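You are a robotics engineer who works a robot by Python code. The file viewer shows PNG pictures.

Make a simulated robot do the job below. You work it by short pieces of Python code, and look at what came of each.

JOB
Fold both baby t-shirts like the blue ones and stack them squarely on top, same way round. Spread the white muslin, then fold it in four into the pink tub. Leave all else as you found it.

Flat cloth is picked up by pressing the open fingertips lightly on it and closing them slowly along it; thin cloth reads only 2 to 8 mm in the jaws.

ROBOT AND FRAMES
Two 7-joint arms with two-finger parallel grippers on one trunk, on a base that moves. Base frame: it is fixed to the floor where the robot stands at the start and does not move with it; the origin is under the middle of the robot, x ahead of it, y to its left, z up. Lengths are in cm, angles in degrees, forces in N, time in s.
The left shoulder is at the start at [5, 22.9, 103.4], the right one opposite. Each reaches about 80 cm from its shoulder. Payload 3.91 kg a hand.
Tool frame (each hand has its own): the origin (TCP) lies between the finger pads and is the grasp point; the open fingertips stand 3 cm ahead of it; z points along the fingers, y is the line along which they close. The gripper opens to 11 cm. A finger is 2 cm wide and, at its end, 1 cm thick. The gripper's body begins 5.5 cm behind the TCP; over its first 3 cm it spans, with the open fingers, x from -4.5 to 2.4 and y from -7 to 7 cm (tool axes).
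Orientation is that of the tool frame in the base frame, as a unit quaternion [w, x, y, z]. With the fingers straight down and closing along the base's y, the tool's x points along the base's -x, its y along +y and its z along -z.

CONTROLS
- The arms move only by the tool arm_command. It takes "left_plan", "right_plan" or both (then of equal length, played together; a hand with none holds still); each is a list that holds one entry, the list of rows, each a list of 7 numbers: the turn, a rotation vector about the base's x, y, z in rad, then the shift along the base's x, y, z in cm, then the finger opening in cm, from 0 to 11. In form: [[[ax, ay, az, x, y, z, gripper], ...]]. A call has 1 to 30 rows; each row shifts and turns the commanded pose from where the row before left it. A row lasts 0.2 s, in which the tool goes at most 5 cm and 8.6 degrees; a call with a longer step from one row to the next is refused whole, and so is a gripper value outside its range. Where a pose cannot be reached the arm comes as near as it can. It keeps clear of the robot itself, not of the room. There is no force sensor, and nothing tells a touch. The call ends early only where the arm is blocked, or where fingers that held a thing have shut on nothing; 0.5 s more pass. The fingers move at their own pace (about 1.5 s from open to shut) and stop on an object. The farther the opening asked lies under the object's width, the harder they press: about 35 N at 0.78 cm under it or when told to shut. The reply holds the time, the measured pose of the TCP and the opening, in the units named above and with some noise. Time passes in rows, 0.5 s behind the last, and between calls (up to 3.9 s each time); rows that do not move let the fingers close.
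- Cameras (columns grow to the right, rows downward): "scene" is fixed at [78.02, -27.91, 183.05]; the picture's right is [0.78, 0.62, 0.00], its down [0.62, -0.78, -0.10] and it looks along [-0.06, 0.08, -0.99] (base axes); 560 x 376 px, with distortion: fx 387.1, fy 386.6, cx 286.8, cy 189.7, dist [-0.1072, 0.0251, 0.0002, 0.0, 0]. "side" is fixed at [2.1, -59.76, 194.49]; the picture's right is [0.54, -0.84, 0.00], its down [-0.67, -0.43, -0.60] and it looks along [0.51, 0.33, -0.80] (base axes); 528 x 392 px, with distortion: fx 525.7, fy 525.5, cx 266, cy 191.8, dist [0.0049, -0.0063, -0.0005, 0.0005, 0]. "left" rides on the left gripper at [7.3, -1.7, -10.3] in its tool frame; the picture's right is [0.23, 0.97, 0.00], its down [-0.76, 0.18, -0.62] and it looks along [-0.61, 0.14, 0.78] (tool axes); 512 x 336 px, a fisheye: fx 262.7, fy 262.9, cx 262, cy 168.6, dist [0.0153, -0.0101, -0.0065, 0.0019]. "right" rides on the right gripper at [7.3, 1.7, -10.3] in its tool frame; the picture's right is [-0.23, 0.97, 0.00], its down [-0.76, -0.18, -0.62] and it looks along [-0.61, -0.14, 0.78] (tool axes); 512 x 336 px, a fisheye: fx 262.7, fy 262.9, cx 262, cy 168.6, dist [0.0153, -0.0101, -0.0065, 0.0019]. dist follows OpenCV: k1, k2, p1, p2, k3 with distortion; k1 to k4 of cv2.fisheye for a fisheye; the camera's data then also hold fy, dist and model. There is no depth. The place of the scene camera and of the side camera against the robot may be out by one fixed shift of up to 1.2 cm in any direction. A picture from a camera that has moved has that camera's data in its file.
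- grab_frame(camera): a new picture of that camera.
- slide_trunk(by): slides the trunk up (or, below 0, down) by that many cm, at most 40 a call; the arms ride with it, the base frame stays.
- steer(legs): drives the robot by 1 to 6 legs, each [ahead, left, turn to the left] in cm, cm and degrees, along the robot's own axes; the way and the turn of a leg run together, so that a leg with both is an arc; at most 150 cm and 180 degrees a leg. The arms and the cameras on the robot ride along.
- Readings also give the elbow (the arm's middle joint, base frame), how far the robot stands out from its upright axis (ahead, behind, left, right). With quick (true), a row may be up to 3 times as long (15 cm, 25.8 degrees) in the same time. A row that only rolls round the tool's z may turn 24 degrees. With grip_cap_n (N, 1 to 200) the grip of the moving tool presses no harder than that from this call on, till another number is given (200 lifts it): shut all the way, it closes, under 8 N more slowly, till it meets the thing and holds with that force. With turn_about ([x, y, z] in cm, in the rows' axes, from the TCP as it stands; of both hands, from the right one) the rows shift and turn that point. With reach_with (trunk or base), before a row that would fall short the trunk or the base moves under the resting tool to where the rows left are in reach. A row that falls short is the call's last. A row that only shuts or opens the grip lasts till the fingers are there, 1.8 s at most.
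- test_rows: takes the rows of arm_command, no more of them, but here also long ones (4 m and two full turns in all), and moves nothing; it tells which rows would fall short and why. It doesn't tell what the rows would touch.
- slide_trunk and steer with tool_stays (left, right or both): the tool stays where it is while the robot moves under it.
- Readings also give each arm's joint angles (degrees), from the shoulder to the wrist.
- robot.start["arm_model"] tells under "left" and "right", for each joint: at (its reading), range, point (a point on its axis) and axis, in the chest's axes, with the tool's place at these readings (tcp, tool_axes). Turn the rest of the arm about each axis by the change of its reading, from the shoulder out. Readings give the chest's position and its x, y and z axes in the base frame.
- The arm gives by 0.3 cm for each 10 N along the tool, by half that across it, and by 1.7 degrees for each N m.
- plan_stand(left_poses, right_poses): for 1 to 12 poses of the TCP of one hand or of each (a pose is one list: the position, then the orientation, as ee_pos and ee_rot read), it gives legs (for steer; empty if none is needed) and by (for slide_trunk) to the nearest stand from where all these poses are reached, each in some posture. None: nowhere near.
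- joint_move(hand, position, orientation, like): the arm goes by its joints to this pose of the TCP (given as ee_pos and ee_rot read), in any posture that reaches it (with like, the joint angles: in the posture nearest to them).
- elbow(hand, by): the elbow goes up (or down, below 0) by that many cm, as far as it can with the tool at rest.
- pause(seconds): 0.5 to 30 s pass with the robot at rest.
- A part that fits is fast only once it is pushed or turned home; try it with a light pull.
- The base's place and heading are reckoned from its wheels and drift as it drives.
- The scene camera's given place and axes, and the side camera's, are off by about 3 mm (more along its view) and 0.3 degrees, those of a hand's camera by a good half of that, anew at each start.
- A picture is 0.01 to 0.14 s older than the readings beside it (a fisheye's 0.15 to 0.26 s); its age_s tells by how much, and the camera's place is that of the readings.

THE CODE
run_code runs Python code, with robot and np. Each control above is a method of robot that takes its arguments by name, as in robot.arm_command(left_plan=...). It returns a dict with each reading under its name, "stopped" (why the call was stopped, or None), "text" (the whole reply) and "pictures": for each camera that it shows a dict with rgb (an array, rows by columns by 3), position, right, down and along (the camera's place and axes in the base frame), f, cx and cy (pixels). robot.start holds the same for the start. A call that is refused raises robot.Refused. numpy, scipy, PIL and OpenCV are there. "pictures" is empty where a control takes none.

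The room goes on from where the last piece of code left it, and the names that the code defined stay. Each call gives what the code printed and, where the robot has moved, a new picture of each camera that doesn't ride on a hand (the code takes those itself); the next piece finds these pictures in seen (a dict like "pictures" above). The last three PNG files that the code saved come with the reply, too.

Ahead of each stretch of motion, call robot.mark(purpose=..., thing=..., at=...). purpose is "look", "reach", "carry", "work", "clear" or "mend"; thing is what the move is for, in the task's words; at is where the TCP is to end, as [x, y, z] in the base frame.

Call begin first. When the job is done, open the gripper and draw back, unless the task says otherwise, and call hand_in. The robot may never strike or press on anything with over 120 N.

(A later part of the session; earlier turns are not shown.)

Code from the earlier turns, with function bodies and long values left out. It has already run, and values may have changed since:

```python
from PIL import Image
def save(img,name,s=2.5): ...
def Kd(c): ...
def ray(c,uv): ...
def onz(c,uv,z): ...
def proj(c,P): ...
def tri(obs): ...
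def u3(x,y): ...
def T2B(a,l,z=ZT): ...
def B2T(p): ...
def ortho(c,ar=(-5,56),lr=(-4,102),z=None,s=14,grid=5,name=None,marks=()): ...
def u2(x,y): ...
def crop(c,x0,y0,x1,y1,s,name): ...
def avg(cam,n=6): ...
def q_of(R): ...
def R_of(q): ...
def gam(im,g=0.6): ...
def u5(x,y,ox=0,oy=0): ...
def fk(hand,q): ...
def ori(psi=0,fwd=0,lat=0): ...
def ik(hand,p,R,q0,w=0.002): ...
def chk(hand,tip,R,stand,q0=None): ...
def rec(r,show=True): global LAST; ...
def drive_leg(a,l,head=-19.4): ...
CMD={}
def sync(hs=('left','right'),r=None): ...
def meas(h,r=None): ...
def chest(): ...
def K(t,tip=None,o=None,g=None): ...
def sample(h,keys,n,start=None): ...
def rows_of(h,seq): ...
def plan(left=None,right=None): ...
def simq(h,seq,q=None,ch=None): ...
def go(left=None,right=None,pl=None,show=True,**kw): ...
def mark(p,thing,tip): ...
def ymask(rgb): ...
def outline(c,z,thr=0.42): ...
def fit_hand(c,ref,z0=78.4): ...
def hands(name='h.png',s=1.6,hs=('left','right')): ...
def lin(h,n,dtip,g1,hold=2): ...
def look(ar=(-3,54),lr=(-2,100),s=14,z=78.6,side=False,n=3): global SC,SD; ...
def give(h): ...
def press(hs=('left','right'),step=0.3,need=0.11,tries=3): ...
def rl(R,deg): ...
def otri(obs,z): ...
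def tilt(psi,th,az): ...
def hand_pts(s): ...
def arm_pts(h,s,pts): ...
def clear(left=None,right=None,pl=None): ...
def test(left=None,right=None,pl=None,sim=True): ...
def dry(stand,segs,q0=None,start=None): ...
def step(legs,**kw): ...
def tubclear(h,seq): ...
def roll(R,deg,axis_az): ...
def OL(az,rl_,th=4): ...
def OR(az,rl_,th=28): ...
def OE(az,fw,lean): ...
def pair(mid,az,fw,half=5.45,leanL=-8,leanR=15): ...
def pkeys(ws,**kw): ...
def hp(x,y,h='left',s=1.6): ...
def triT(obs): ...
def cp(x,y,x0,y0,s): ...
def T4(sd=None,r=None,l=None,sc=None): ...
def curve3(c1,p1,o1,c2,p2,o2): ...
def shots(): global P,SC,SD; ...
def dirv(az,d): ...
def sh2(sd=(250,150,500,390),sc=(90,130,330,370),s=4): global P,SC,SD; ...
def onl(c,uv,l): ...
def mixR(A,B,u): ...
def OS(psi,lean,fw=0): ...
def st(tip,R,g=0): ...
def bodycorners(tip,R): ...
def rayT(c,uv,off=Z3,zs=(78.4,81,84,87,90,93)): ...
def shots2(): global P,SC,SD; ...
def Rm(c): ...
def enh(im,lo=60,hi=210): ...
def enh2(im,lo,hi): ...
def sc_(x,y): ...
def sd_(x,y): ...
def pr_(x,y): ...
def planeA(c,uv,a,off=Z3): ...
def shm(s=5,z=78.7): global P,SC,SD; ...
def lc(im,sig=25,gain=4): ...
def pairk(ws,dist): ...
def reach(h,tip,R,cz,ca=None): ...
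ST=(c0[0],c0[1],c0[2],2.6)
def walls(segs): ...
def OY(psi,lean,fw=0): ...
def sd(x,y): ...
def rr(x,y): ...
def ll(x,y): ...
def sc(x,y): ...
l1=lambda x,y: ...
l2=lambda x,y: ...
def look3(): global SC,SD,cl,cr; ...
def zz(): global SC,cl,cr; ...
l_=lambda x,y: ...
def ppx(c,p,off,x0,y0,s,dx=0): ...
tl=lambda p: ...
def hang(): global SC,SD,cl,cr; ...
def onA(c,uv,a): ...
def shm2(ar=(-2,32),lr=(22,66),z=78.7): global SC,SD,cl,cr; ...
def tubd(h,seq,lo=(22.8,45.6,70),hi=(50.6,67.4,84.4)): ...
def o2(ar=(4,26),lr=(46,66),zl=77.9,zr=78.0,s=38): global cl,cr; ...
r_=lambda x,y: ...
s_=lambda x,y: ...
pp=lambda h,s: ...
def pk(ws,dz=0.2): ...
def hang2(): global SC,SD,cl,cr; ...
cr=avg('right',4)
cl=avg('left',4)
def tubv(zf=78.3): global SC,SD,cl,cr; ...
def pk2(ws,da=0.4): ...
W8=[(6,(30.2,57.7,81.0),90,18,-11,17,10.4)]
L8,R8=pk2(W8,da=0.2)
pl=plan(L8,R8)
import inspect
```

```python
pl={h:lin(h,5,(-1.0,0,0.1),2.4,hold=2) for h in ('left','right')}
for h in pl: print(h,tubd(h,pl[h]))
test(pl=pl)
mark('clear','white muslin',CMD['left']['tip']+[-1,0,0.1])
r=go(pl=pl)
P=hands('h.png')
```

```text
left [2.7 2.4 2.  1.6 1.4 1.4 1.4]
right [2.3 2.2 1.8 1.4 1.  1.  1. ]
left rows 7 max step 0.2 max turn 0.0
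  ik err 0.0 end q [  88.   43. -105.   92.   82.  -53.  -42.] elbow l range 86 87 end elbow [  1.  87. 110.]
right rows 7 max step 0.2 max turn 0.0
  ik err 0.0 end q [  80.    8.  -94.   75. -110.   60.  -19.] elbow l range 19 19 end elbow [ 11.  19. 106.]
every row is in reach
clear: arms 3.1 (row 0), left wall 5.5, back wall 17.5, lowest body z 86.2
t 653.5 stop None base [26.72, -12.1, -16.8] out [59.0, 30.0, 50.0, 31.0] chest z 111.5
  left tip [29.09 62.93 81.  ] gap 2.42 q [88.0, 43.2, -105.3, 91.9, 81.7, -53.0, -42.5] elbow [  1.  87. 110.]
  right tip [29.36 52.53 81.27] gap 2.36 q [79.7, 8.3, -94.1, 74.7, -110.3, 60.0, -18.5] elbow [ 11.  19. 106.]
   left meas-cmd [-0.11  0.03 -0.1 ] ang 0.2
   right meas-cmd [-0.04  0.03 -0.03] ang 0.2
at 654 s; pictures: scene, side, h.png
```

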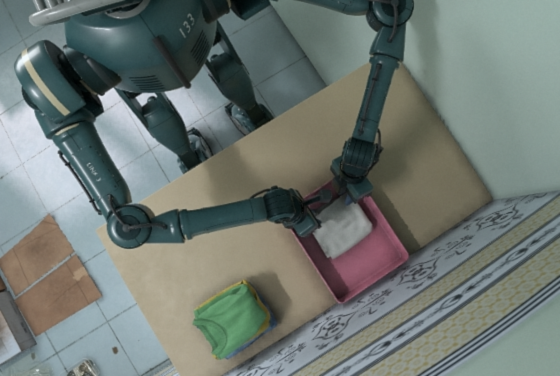

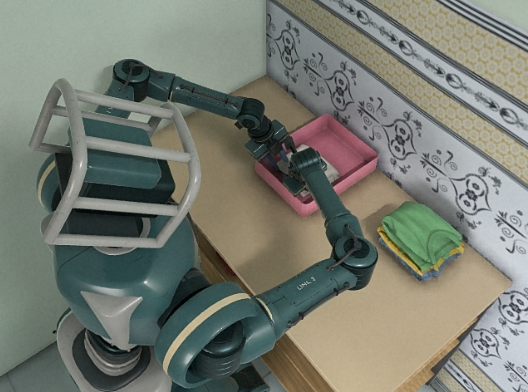

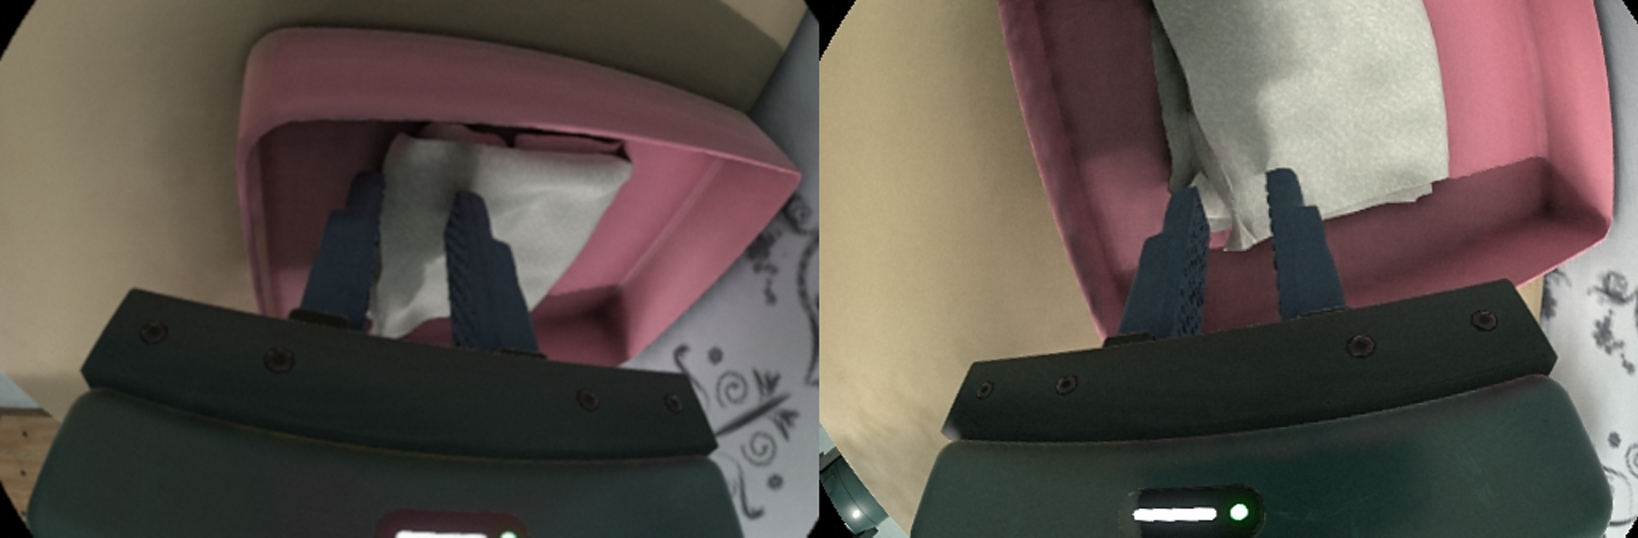

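```python
Lk=[K(3,(28.9,62.9,82.6),OE(0,16,-11),2.6),K(7,(28.6,63.0,87),OE(0,14,-9),3.0),K(12,(27.5,63.3,91.5),OE(0,12,-6),3.0)]
Rk=[K(3,(29.3,52.5,82.8),OE(0,16,17),2.6),K(7,(28.8,51.5,87.2),OE(0,14,16),3.0),K(12,(27,47.5,91.5),OE(0,12,14),3.0)]
pl=plan(Lk,Rk)
for h in pl: print(h,tubd(h,pl[h]))
test(pl=pl)
```

```text
left [1.7 1.7 1.8 2.1 2.7 2.9 3.5 4.2 4.9 5.7 6.5 7.3]
right [1.3 1.8 2.  2.2 2.8 3.  3.4 4.1 4.7 5.4 6.2 6.8]
left rows 12 max step 1.25 max turn 0.7
  ik err 0.0 end q [ 100.   42. -102.   93.   92.  -72.  -42.] elbow l range 86 87 end elbow [  1.  86. 115.]
right rows 12 max step 1.37 max turn 0.7
  ik err 0.0 end q [ 89.  17. -88.  85. -97.  75. -20.] elbow l range 14 19 end elbow [ 11.  14. 111.]
every row is in reach
clear: arms 2.9 (row 3), left wall 5.5, back wall 18.0, lowest body z 86.7
at 654 s; pictures: scene, side
```

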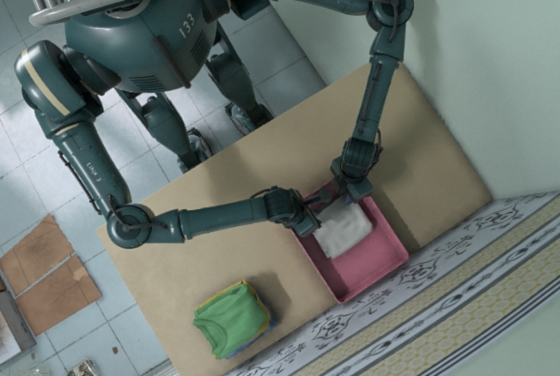

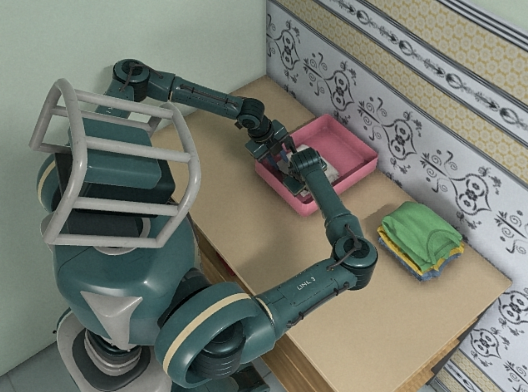

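```python
Lk=[K(3,(28.9,62.9,82.6),OE(0,16,-11),2.6),K(7,(28.6,63.0,87),OE(0,14,-9),3.0),K(10,(28,63.2,90),OE(0,13,-8),3.0)]
Rk=[K(3,(29.3,52.5,82.8),OE(0,16,17),2.6),K(7,(28.8,51.5,87.2),OE(0,14,16),3.0),K(10,(27.5,48.5,90),OE(0,13,15),3.0)]
pl=plan(Lk,Rk)
mark('clear','white muslin',(28,63.2,90))
r=go(pl=pl)
tubv(79)
```

```text
t 656.1 stop None base [26.72, -12.09, -16.8] out [58.0, 30.0, 50.0, 35.0] chest z 111.29
  left tip [27.89 63.25 89.95] gap 3.02 q [99.5, 43.1, -103.6, 93.5, 92.6, -67.6, -43.3] elbow [  1.  87. 115.]
  right tip [27.48 48.55 90.05] gap 2.96 q [88.1, 15.3, -88.3, 83.8, -99.4, 72.6, -19.2] elbow [ 11.  15. 110.]
   left meas-cmd [-0.11  0.05 -0.05] ang 0.4
   right meas-cmd [-0.02  0.05  0.05] ang 0.3
at 656 s; pictures: scene, side, a.png, b.png, h.png
```

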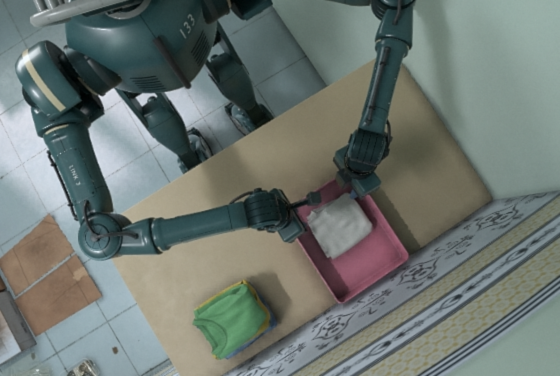

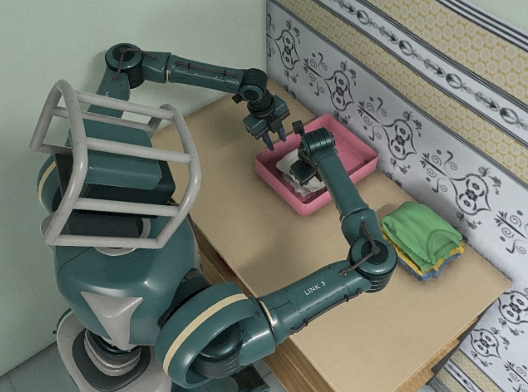

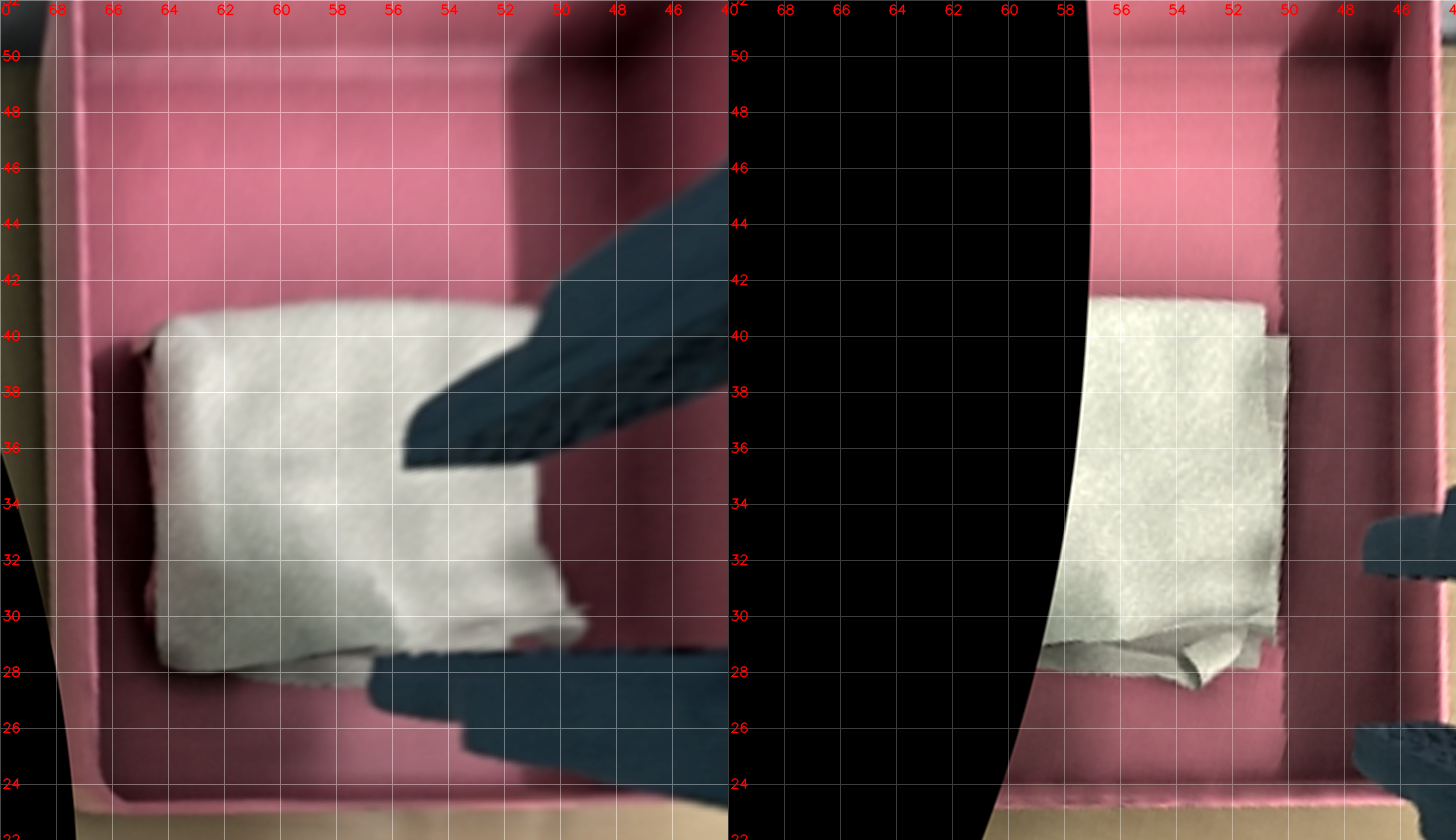

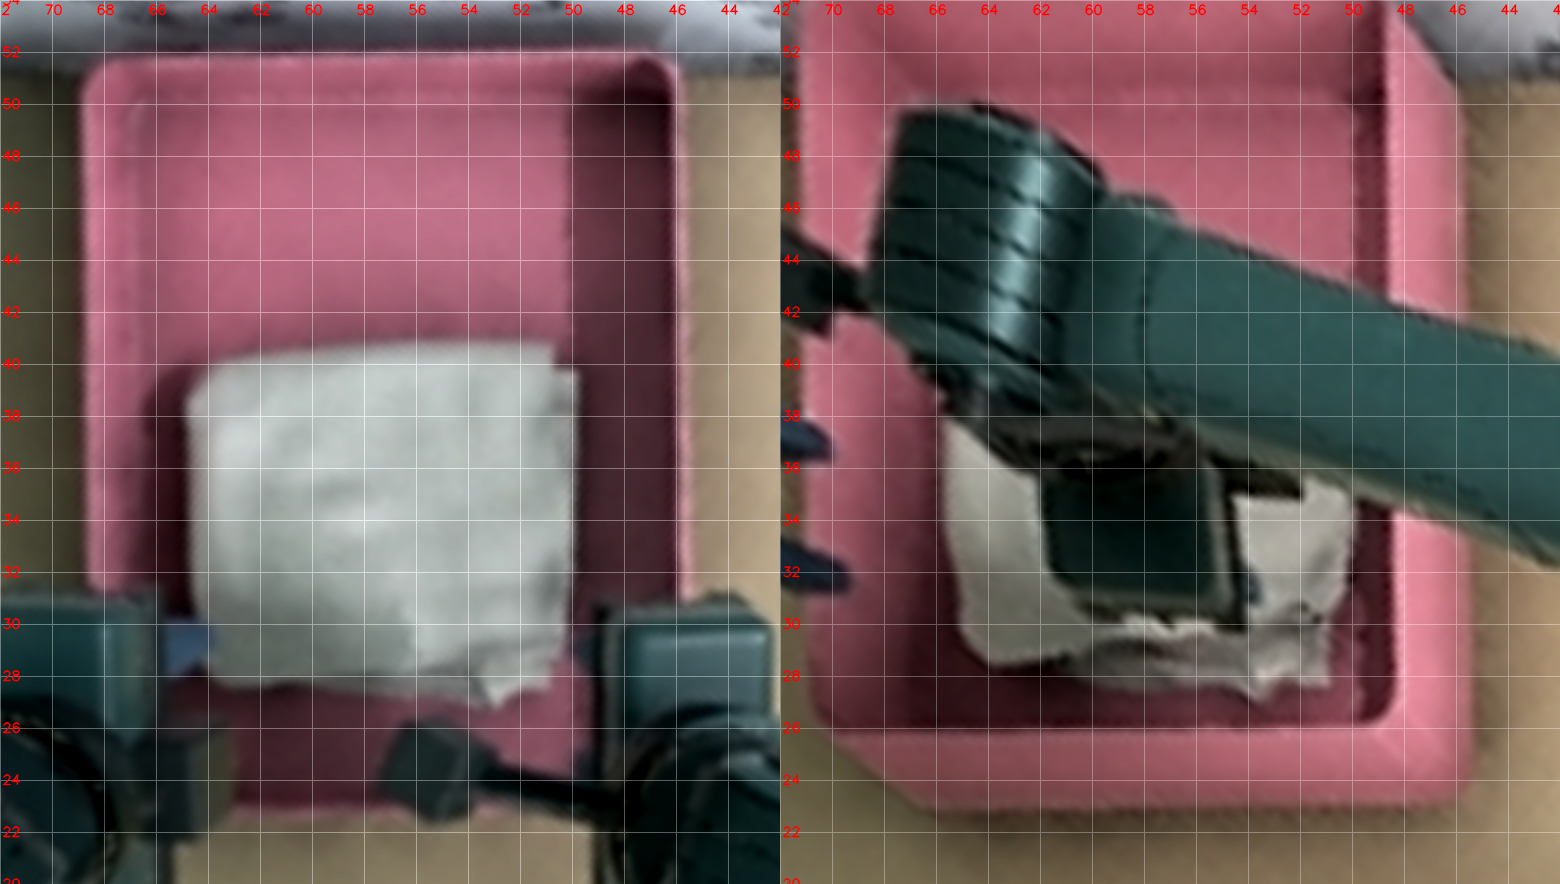

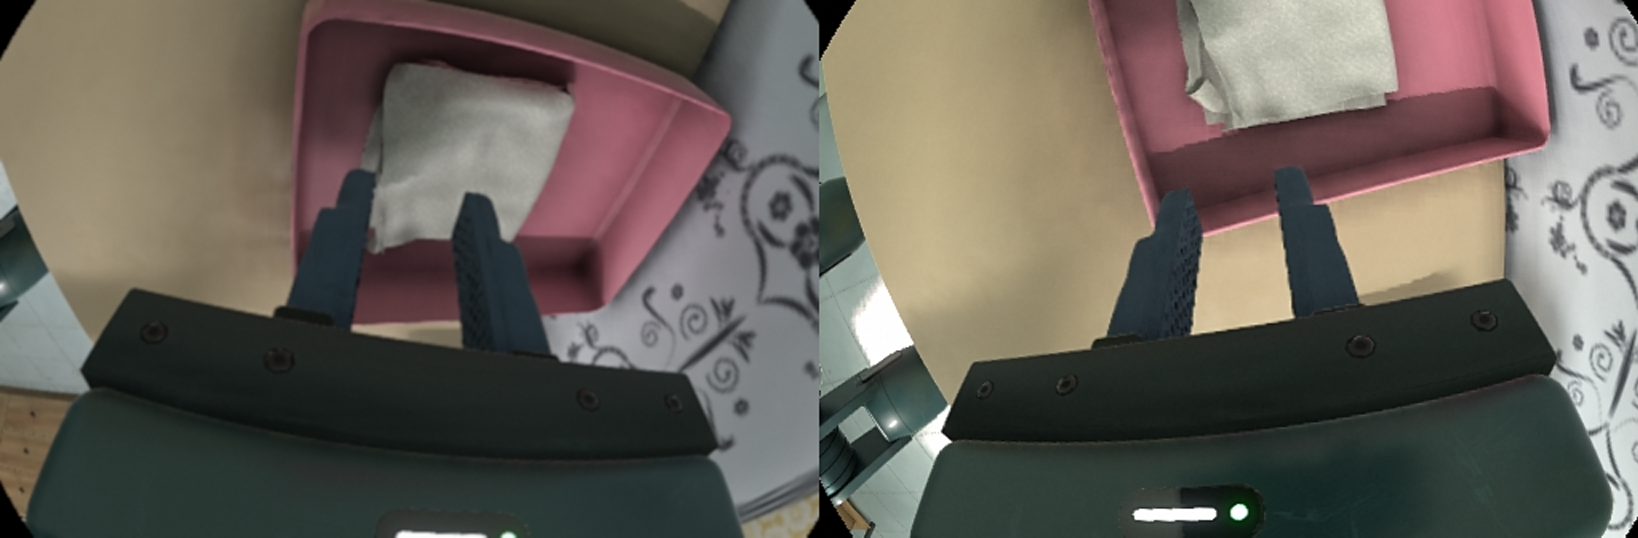

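```python
RT=OS(-179,0,16)
Rk=[K(6,(21,37,93),OE(0,9,12),4.5),K(14,(10,21,93),OY(-80,8,4),6.5),K(22,(10,21,93),OY(-80,8,4),6.5)]
Lk=[K(3,(28.6,62.4,90.3),OE(-6,12,-7),3.0),K(18,(36.6,48.0,89.5),OS(-172,0,15),3.0),K(22,(37.6,46.6,86.5),RT,3.0)]
pl=plan(Lk,Rk)
test(pl=pl)
print(tubd('left',pl['left']))
crop_=cr['rgb'][0:110,200:400]; save(crop_,'c.png',6)
save(cl['rgb'][20:180,200:380],'d.png',6)
```

```text
left rows 22 max step 1.42 max turn 5.1
  ik err 0.0 end q [  93.    2. -105.   51.   89.  -70. -131.] elbow l range 66 86 end elbow [  9.  66. 112.]
right rows 22 max step 3.18 max turn 1.4
  ik err 0.0 end q [ 92.  71. -85. 132. -85.  86. -36.] elbow l range -8 13 end elbow [ -6.  -8. 112.]
every row is in reach
clear: arms 7.6 (row 0), left wall 5.9, back wall 8.2, lowest body z 93.7
[6.1 6.3 6.4 6.6 6.7 6.9 7.2 7.5 7.9 8.4 8.7 7.8 7.  6.5 6.1 5.9 5.7 5.5
 5.1 4.4 3.6 2.8]
at 656 s; pictures: scene, side, c.png, d.png
```

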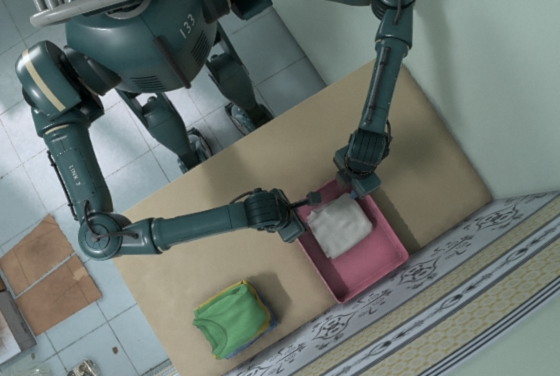

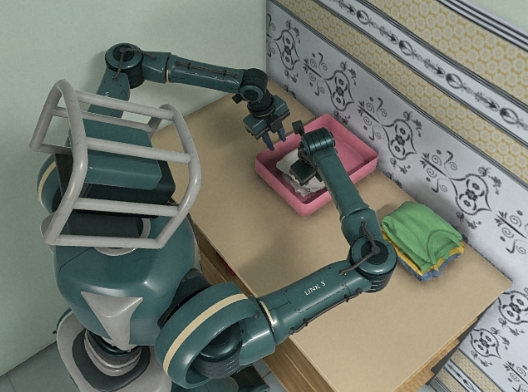

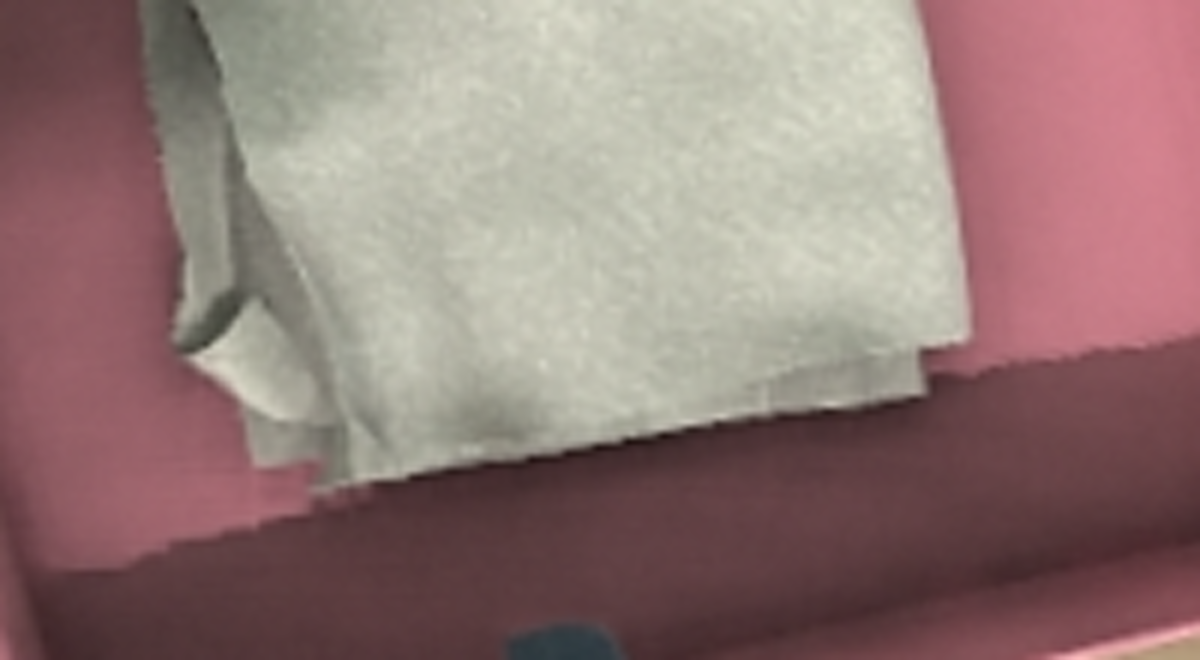

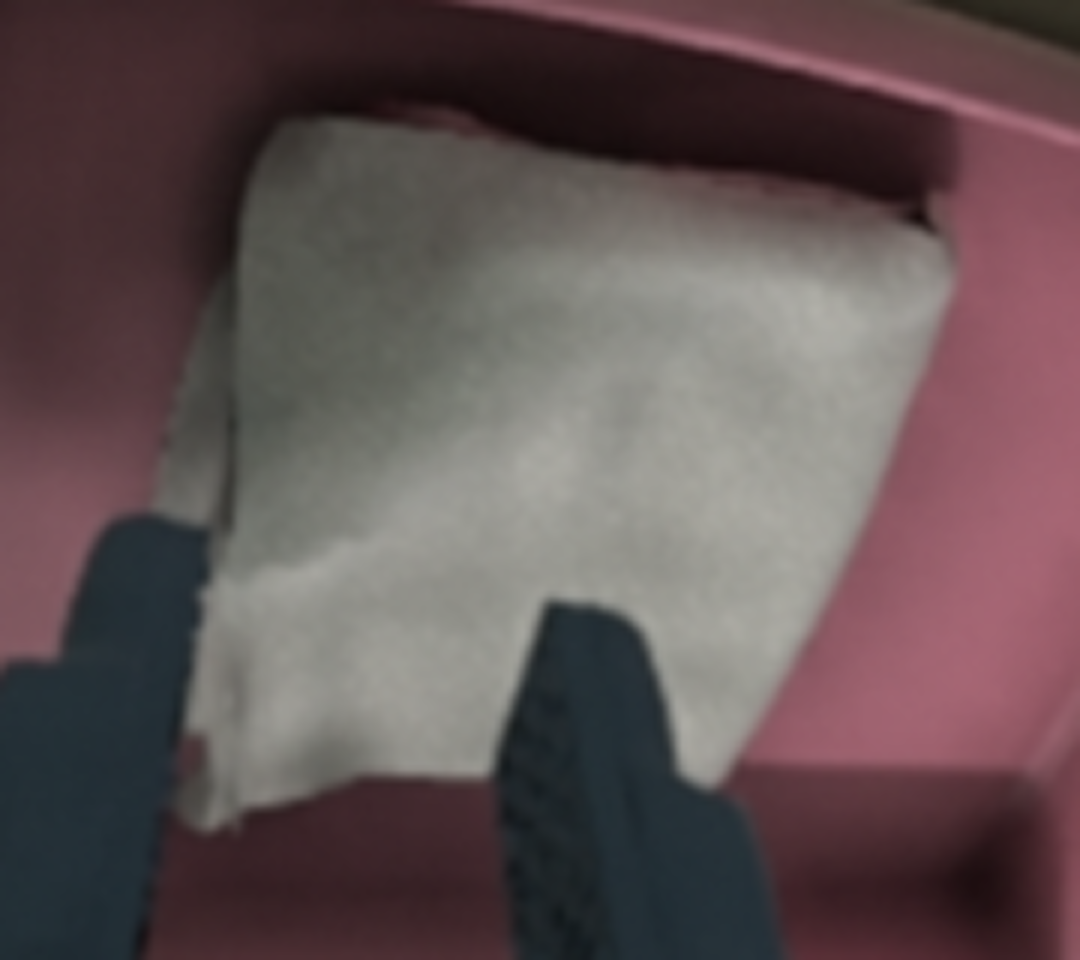

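```python
mark('reach','pink tub',(37.6,46.6,80.8))
r=go(pl=pl)
tubv(79)
```

```text
t 661.0 stop None base [26.72, -12.1, -16.8] out [69.0, 30.0, 30.0, 58.0] chest z 111.33
  left tip [37.53 46.7  86.45] gap 3.02 q [92.2, 1.9, -103.8, 50.8, 88.5, -70.2, -130.8] elbow [  9.  66. 112.]
  right tip [ 9.99 21.03 93.04] gap 6.56 q [91.7, 71.2, -84.2, 132.2, -84.5, 85.9, -36.1] elbow [ -6.  -8. 112.]
   left meas-cmd [-0.07  0.1  -0.05] ang 0.3
   right meas-cmd [-0.01  0.03  0.04] ang 0.4
at 661 s; pictures: scene, side, a.png, b.png, h.png
```

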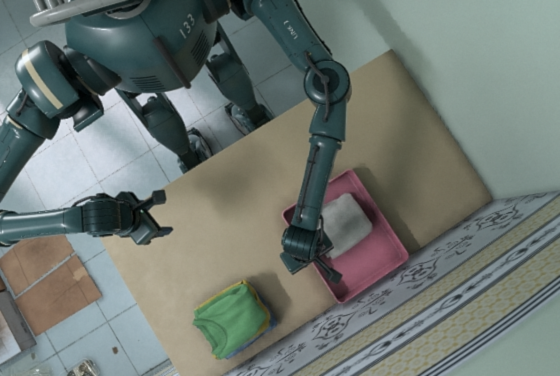

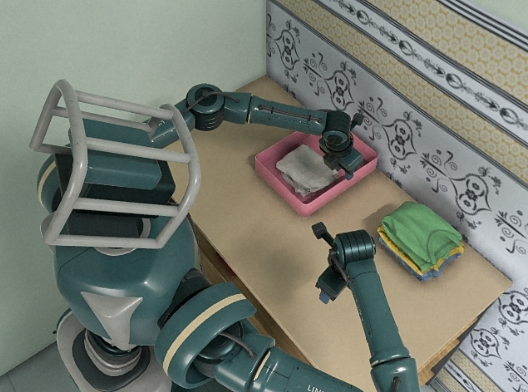

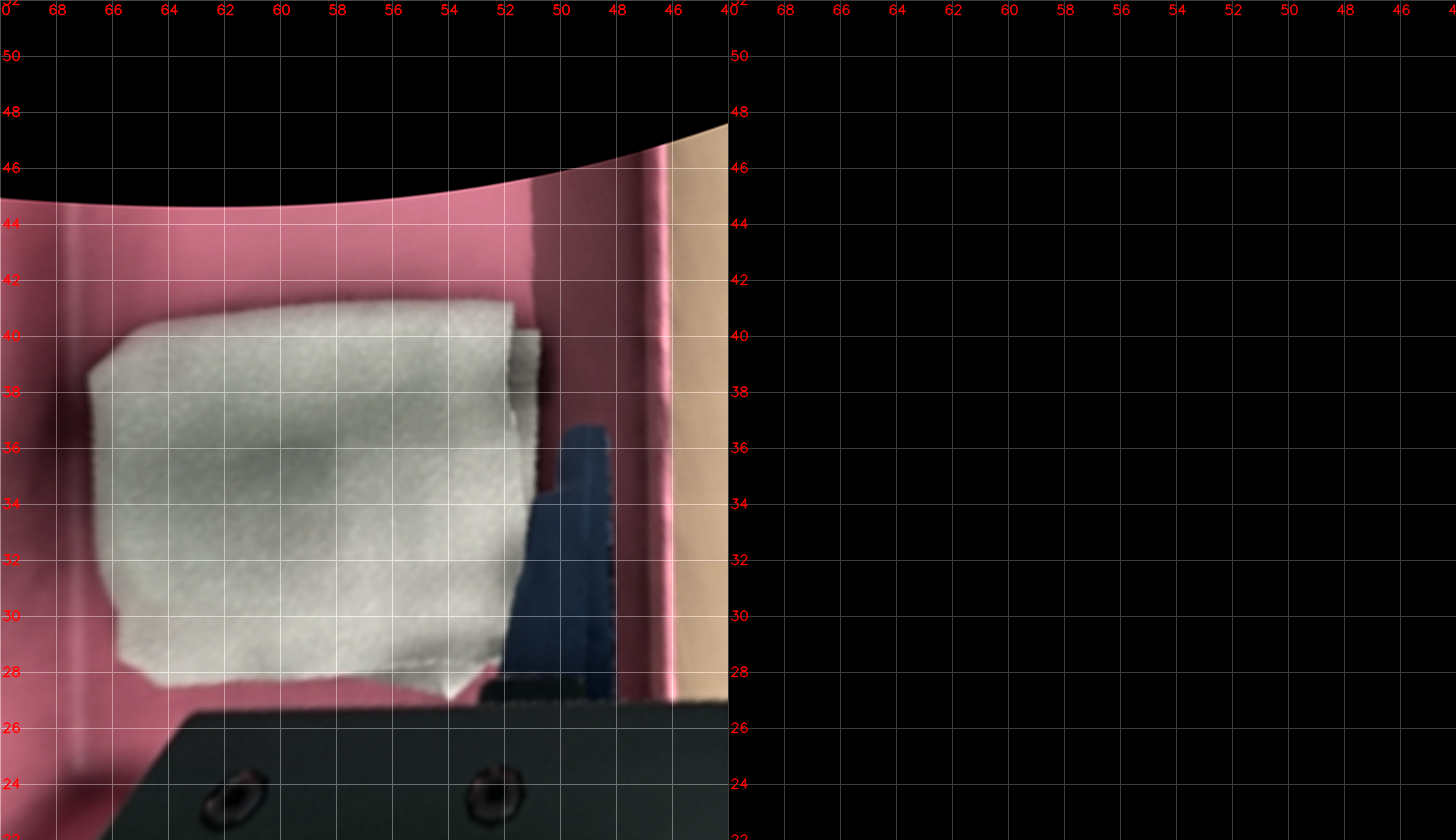

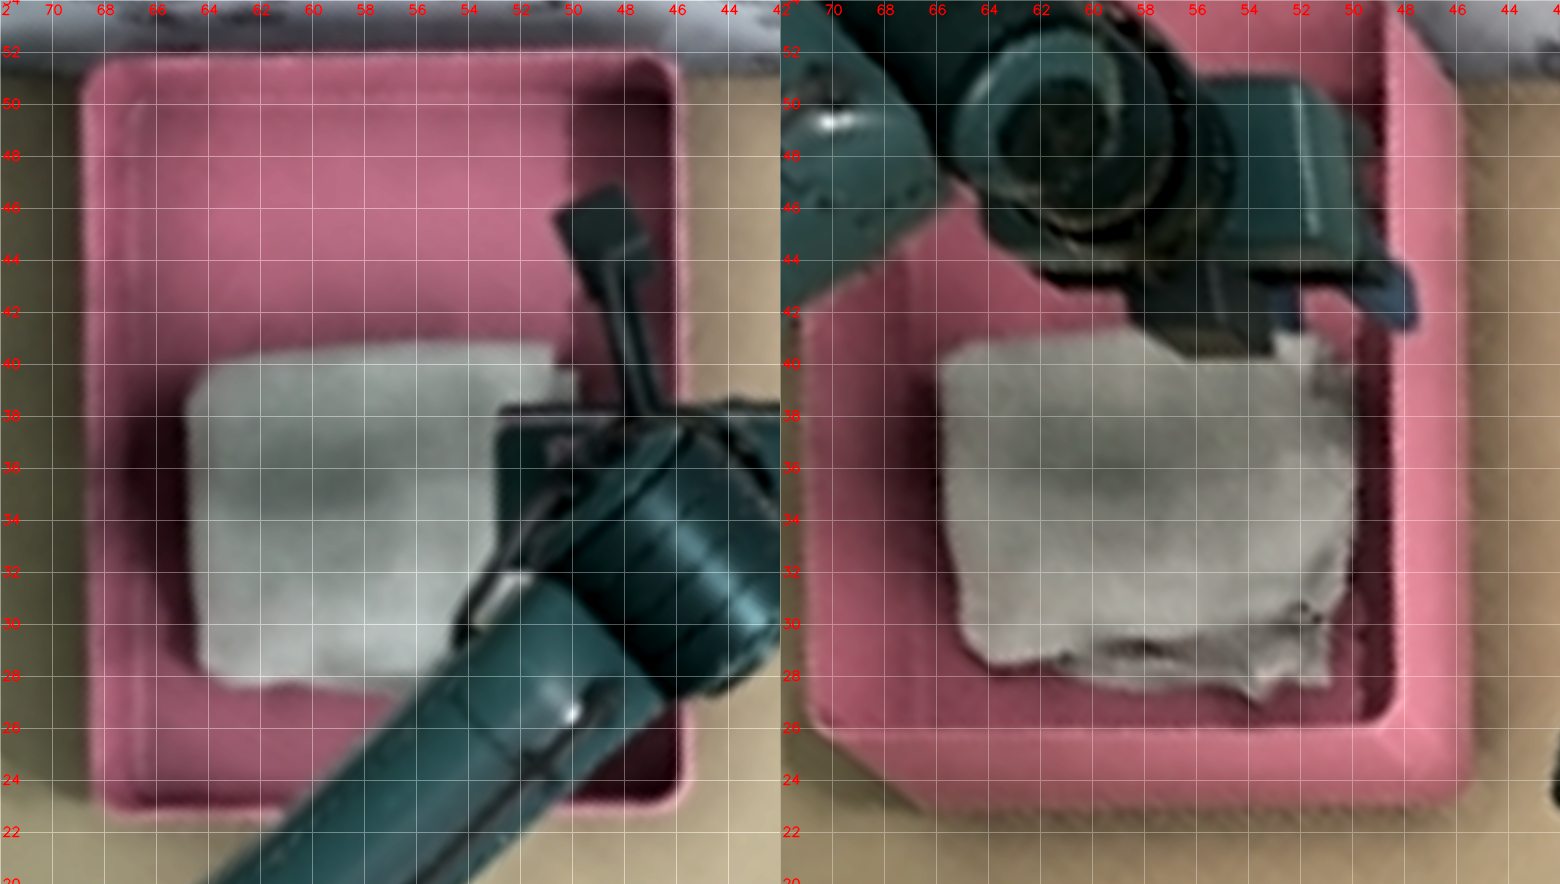

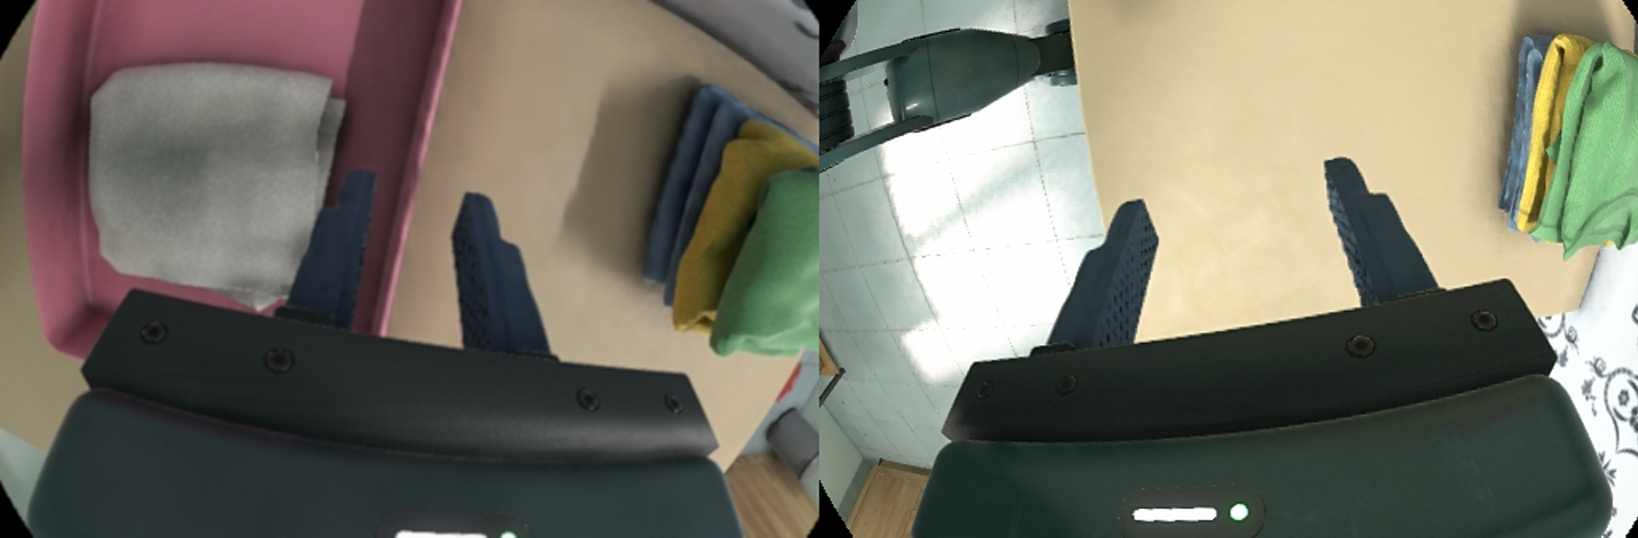

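```python
A=ortho(cl,(28,48),(40,54),z=83.75,s=40,grid=1); Image.fromarray(enh(A,15,200)).save('a.png')
segs=None
Lk=[K(6,(37.7,46.6,80.8),RT,2.6)]
pl1=plan(Lk); print(tubd('left',pl1['left']))
```

```text
[2.1 1.4 1.1 1.  1.  1. ]
at 661 s; pictures: a.png
```

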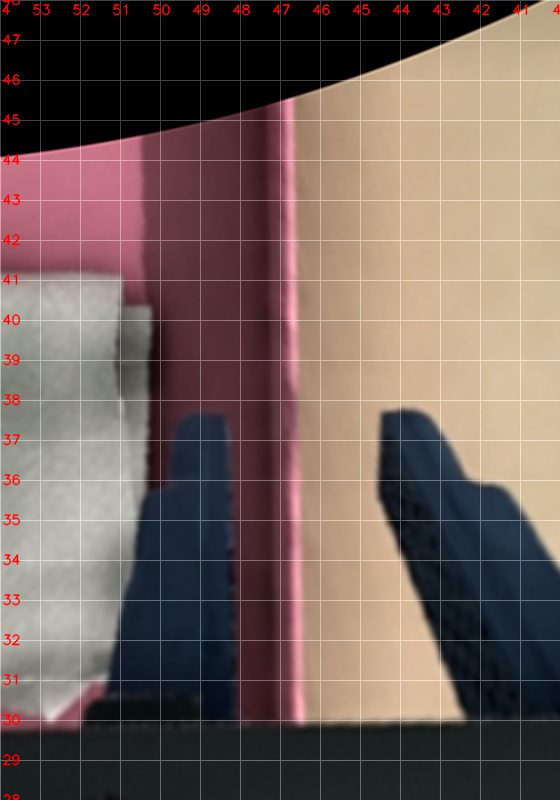

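```python
S1=[K(6,(37.7,46.7,80.8),RT,2.6)]
S2=[K(30,(37.5,76.4,80.95),RT,0)]
S3=[K(6,(37.0,76.4,88),RT,3.0),K(14,(30,66,94),OS(-172,0,12),5),K(24,(16,54,96),OS(-160,0,8),6.5)]
dry(ST,[(S1,None),(S2,None),(S3,None)])
mark('reach','pink tub',(37.7,46.7,80.8))
r=go(S1)
r=go(pl={'left':lin('left',6,(0,0,0),0,hold=3)},grip_cap_n=15)
P=hands('h.png',hs=('left',))
```

```text
seg: arms 21.5(row 0) lwall 26.0 bwall 8.1 | left err 0.00 q [87, 0, -106, 47, 86, -65, -131] | right err 0.00 q [92, 71, -84, 132, -85, 86, -36]
seg: arms 22.6(row 0) lwall 8.2 bwall 8.1 | left err 0.00 q [88, 37, -105, 59, 91, -60, -157] | right err 0.00 q [92, 71, -84, 132, -85, 86, -36]
seg: arms 16.7(row 23) lwall 6.9 bwall 8.3 | left err 0.00 q [111, 31, -101, 111, 98, -84, -84] | right err 0.00 q [92, 71, -84, 132, -85, 86, -36]
t 662.5 stop None base [26.72, -12.1, -16.8] out [69.0, 30.0, 30.0, 58.0] chest z 111.33
  left tip [37.62 46.72 80.71] gap 2.72 q [86.0, 0.2, -104.7, 46.9, 85.3, -65.7, -131.5] elbow [  9.  65. 109.]
  right tip [10.   21.03 93.03] gap 6.56 q [91.7, 71.2, -84.2, 132.2, -84.5, 85.9, -36.1] elbow [ -6.  -8. 112.]
   left meas-cmd [-0.08  0.02 -0.09] ang 0.4
t 664.6 stop None base [26.72, -12.09, -16.8] out [69.0, 30.0, 30.0, 58.0] chest z 111.42
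  left tip [37.56 46.76 80.75] gap 0.28 q [86.7, 0.3, -106.6, 47.4, 86.9, -64.8, -131.2] elbow [  9.  65. 109.]
  right tip [ 9.99 21.03 93.02] gap 6.56 q [91.6, 71.2, -84.3, 132.2, -84.7, 85.8, -36.1] elbow [ -6.  -8. 112.]
   left meas-cmd [-0.14  0.06 -0.05] ang 0.3
at 665 s; pictures: scene, side, h.png
```

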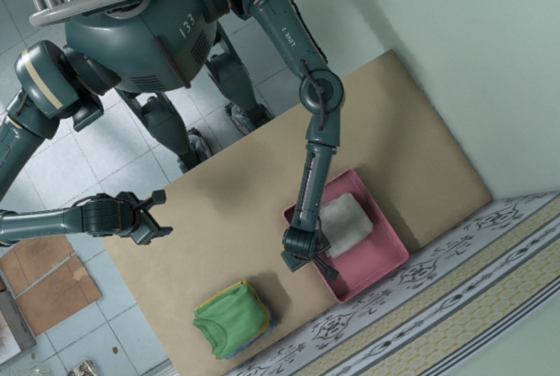

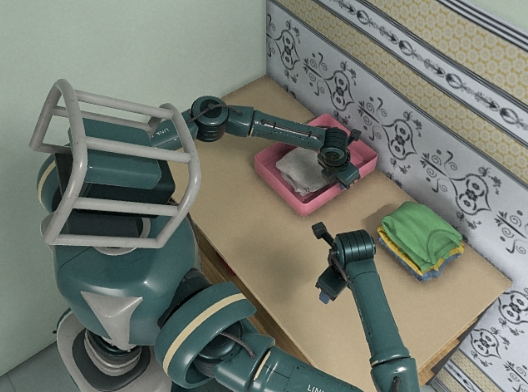

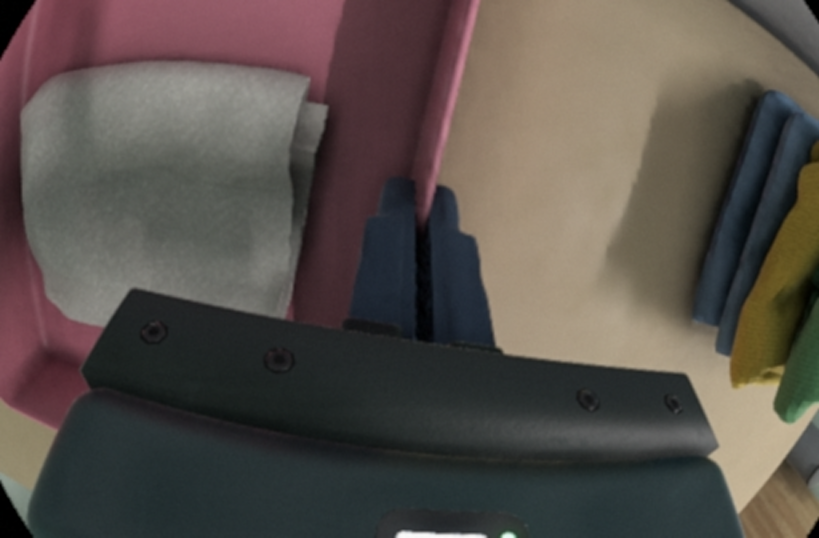

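```python
S2=[K(30,(37.5,76.4,80.95),RT,0)]
test(S2)
mark('carry','pink tub',(37.5,76.4,80.95))
r=go(S2)
SC=avg('scene',5); SD=avg('side',5)
S0=robot.start['pictures']
A=ortho(SC,(18,54),(70,102),z=84.4,s=22,grid=2); B=ortho(S0['scene'],(18,54),(70,102),z=84.4,s=22,grid=2)
Image.fromarray(np.hstack([enh(A,15,190),enh(B,15,190)])).save('a.png')
A=ortho(SD,(18,54),(70,102),z=84.4,s=22,grid=2); B=ortho(S0['side'],(18,54),(70,102),z=84.4,s=22,grid=2)
Image.fromarray(np.hstack([enh(A,15,220),enh(B,15,220)])).save('b.png')
P=hands('h.png',hs=('left',))
```

```text
left rows 30 max step 1.24 max turn 0.0
  ik err 0.0 end q [  88.   37. -106.   59.   91.  -59. -157.] elbow l range 66 84 end elbow [  3.  84. 110.]
every row is in reach
clear: arms 22.5 (row 0), left wall 8.2, back wall 8.1, lowest body z 88.0
t 671.0 stop None base [26.72, -12.09, -16.8] out [70.0, 30.0, 46.0, 58.0] chest z 111.81
  left tip [37.41 76.49 80.89] gap 0.28 q [85.9, 36.8, -102.8, 58.7, 89.4, -60.5, -157.9] elbow [  3.  84. 110.]
  right tip [ 9.99 21.05 93.03] gap 6.56 q [91.1, 71.3, -84.6, 132.3, -85.3, 85.3, -36.1] elbow [ -6.  -8. 112.]
   left meas-cmd [-0.09  0.09 -0.06] ang 0.4
at 671 s; pictures: scene, side, a.png, b.png, h.png
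```

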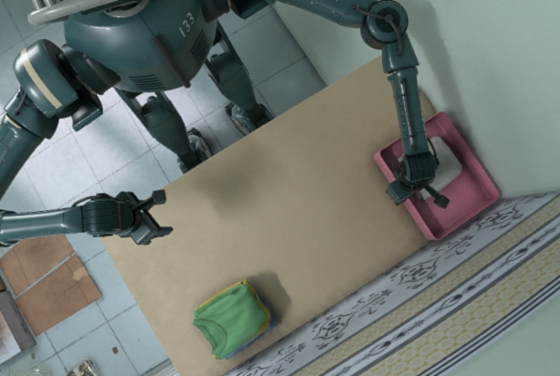

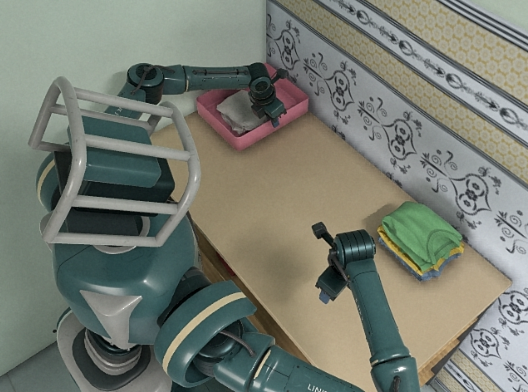

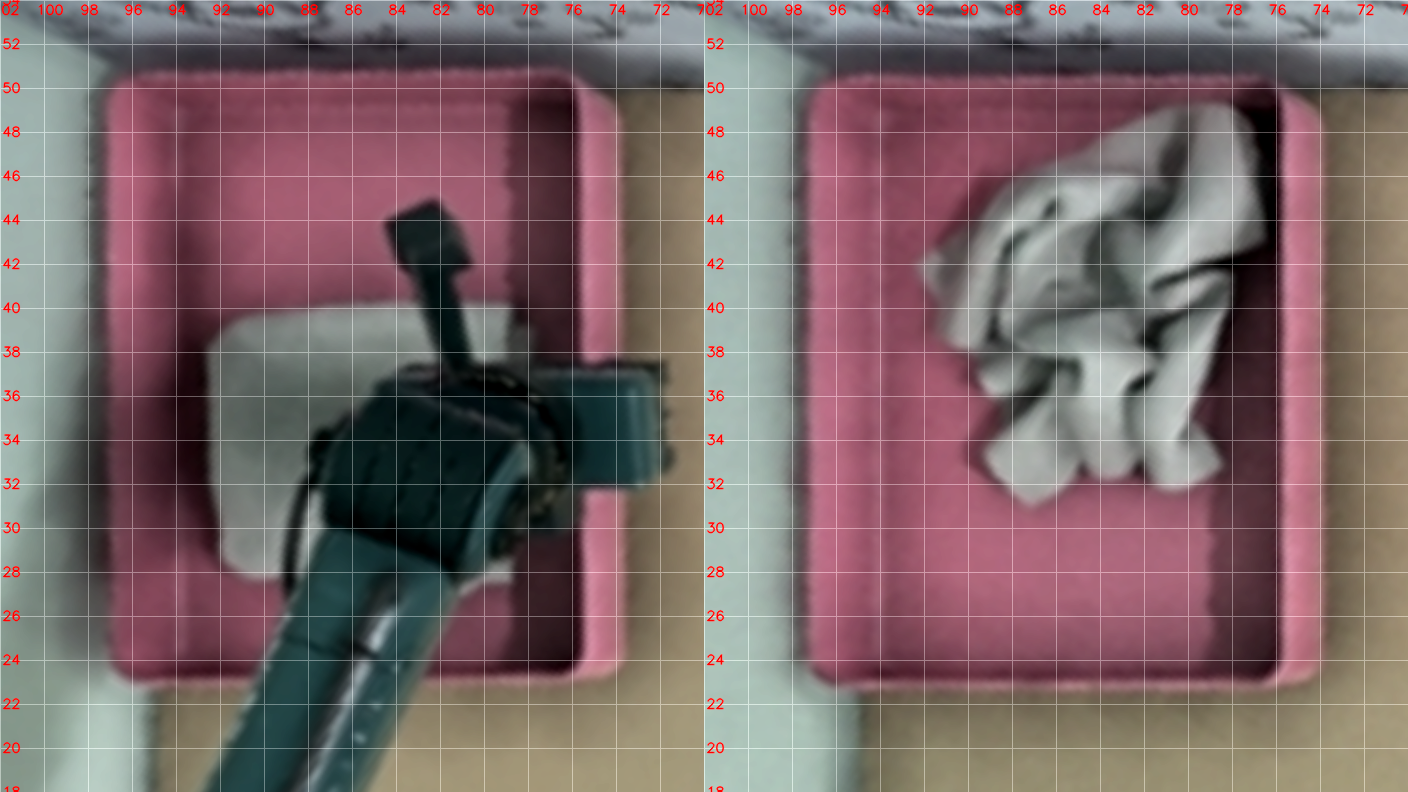

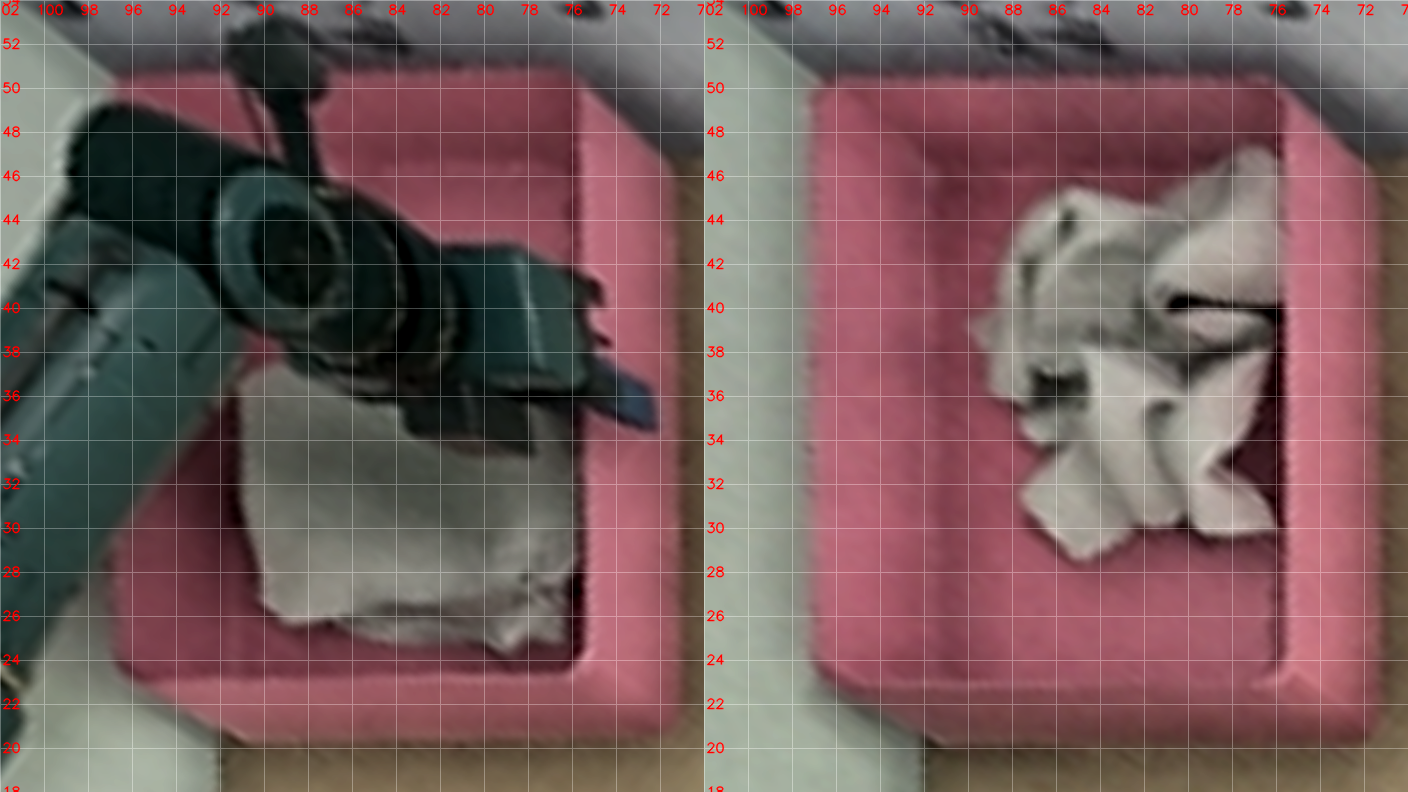

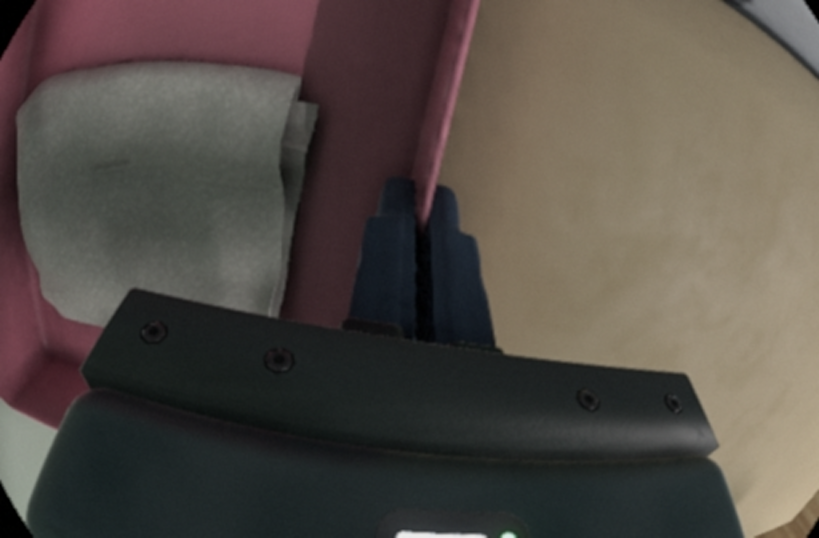

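```python
S3=[K(4,(37.5,76.4,81.0),RT,2.8),K(9,(37.0,76.3,88),RT,3.0),K(16,(30,67,94),OS(-172,0,13),5),K(26,(16,58,95),OS(-160,0,10),6.5)]
pl=plan(S3)
test(pl=pl)
print(tubd('left',pl['left'],lo=(23.1,75.3,70),hi=(50.6,97.1,84.4)))
```

```text
left rows 26 max step 2.31 max turn 1.2
  ik err 0.0 end q [ 108.   39. -101.  116.   92.  -85.  -86.] elbow l range 84 86 end elbow [  2.  85. 119.]
every row is in reach
clear: arms 20.4 (row 25), left wall 6.6, back wall 8.3, lowest body z 88.1
[ 0.   0.3  0.6  1.   1.   1.   1.3  2.8  4.2  5.2  6.2  7.3  8.4  9.5
 10.7 11.5 12.2 12.9 13.6 14.4 15.  15.7 16.6 17.5 18.5 19.6]
at 671 s; pictures: scene, side
```

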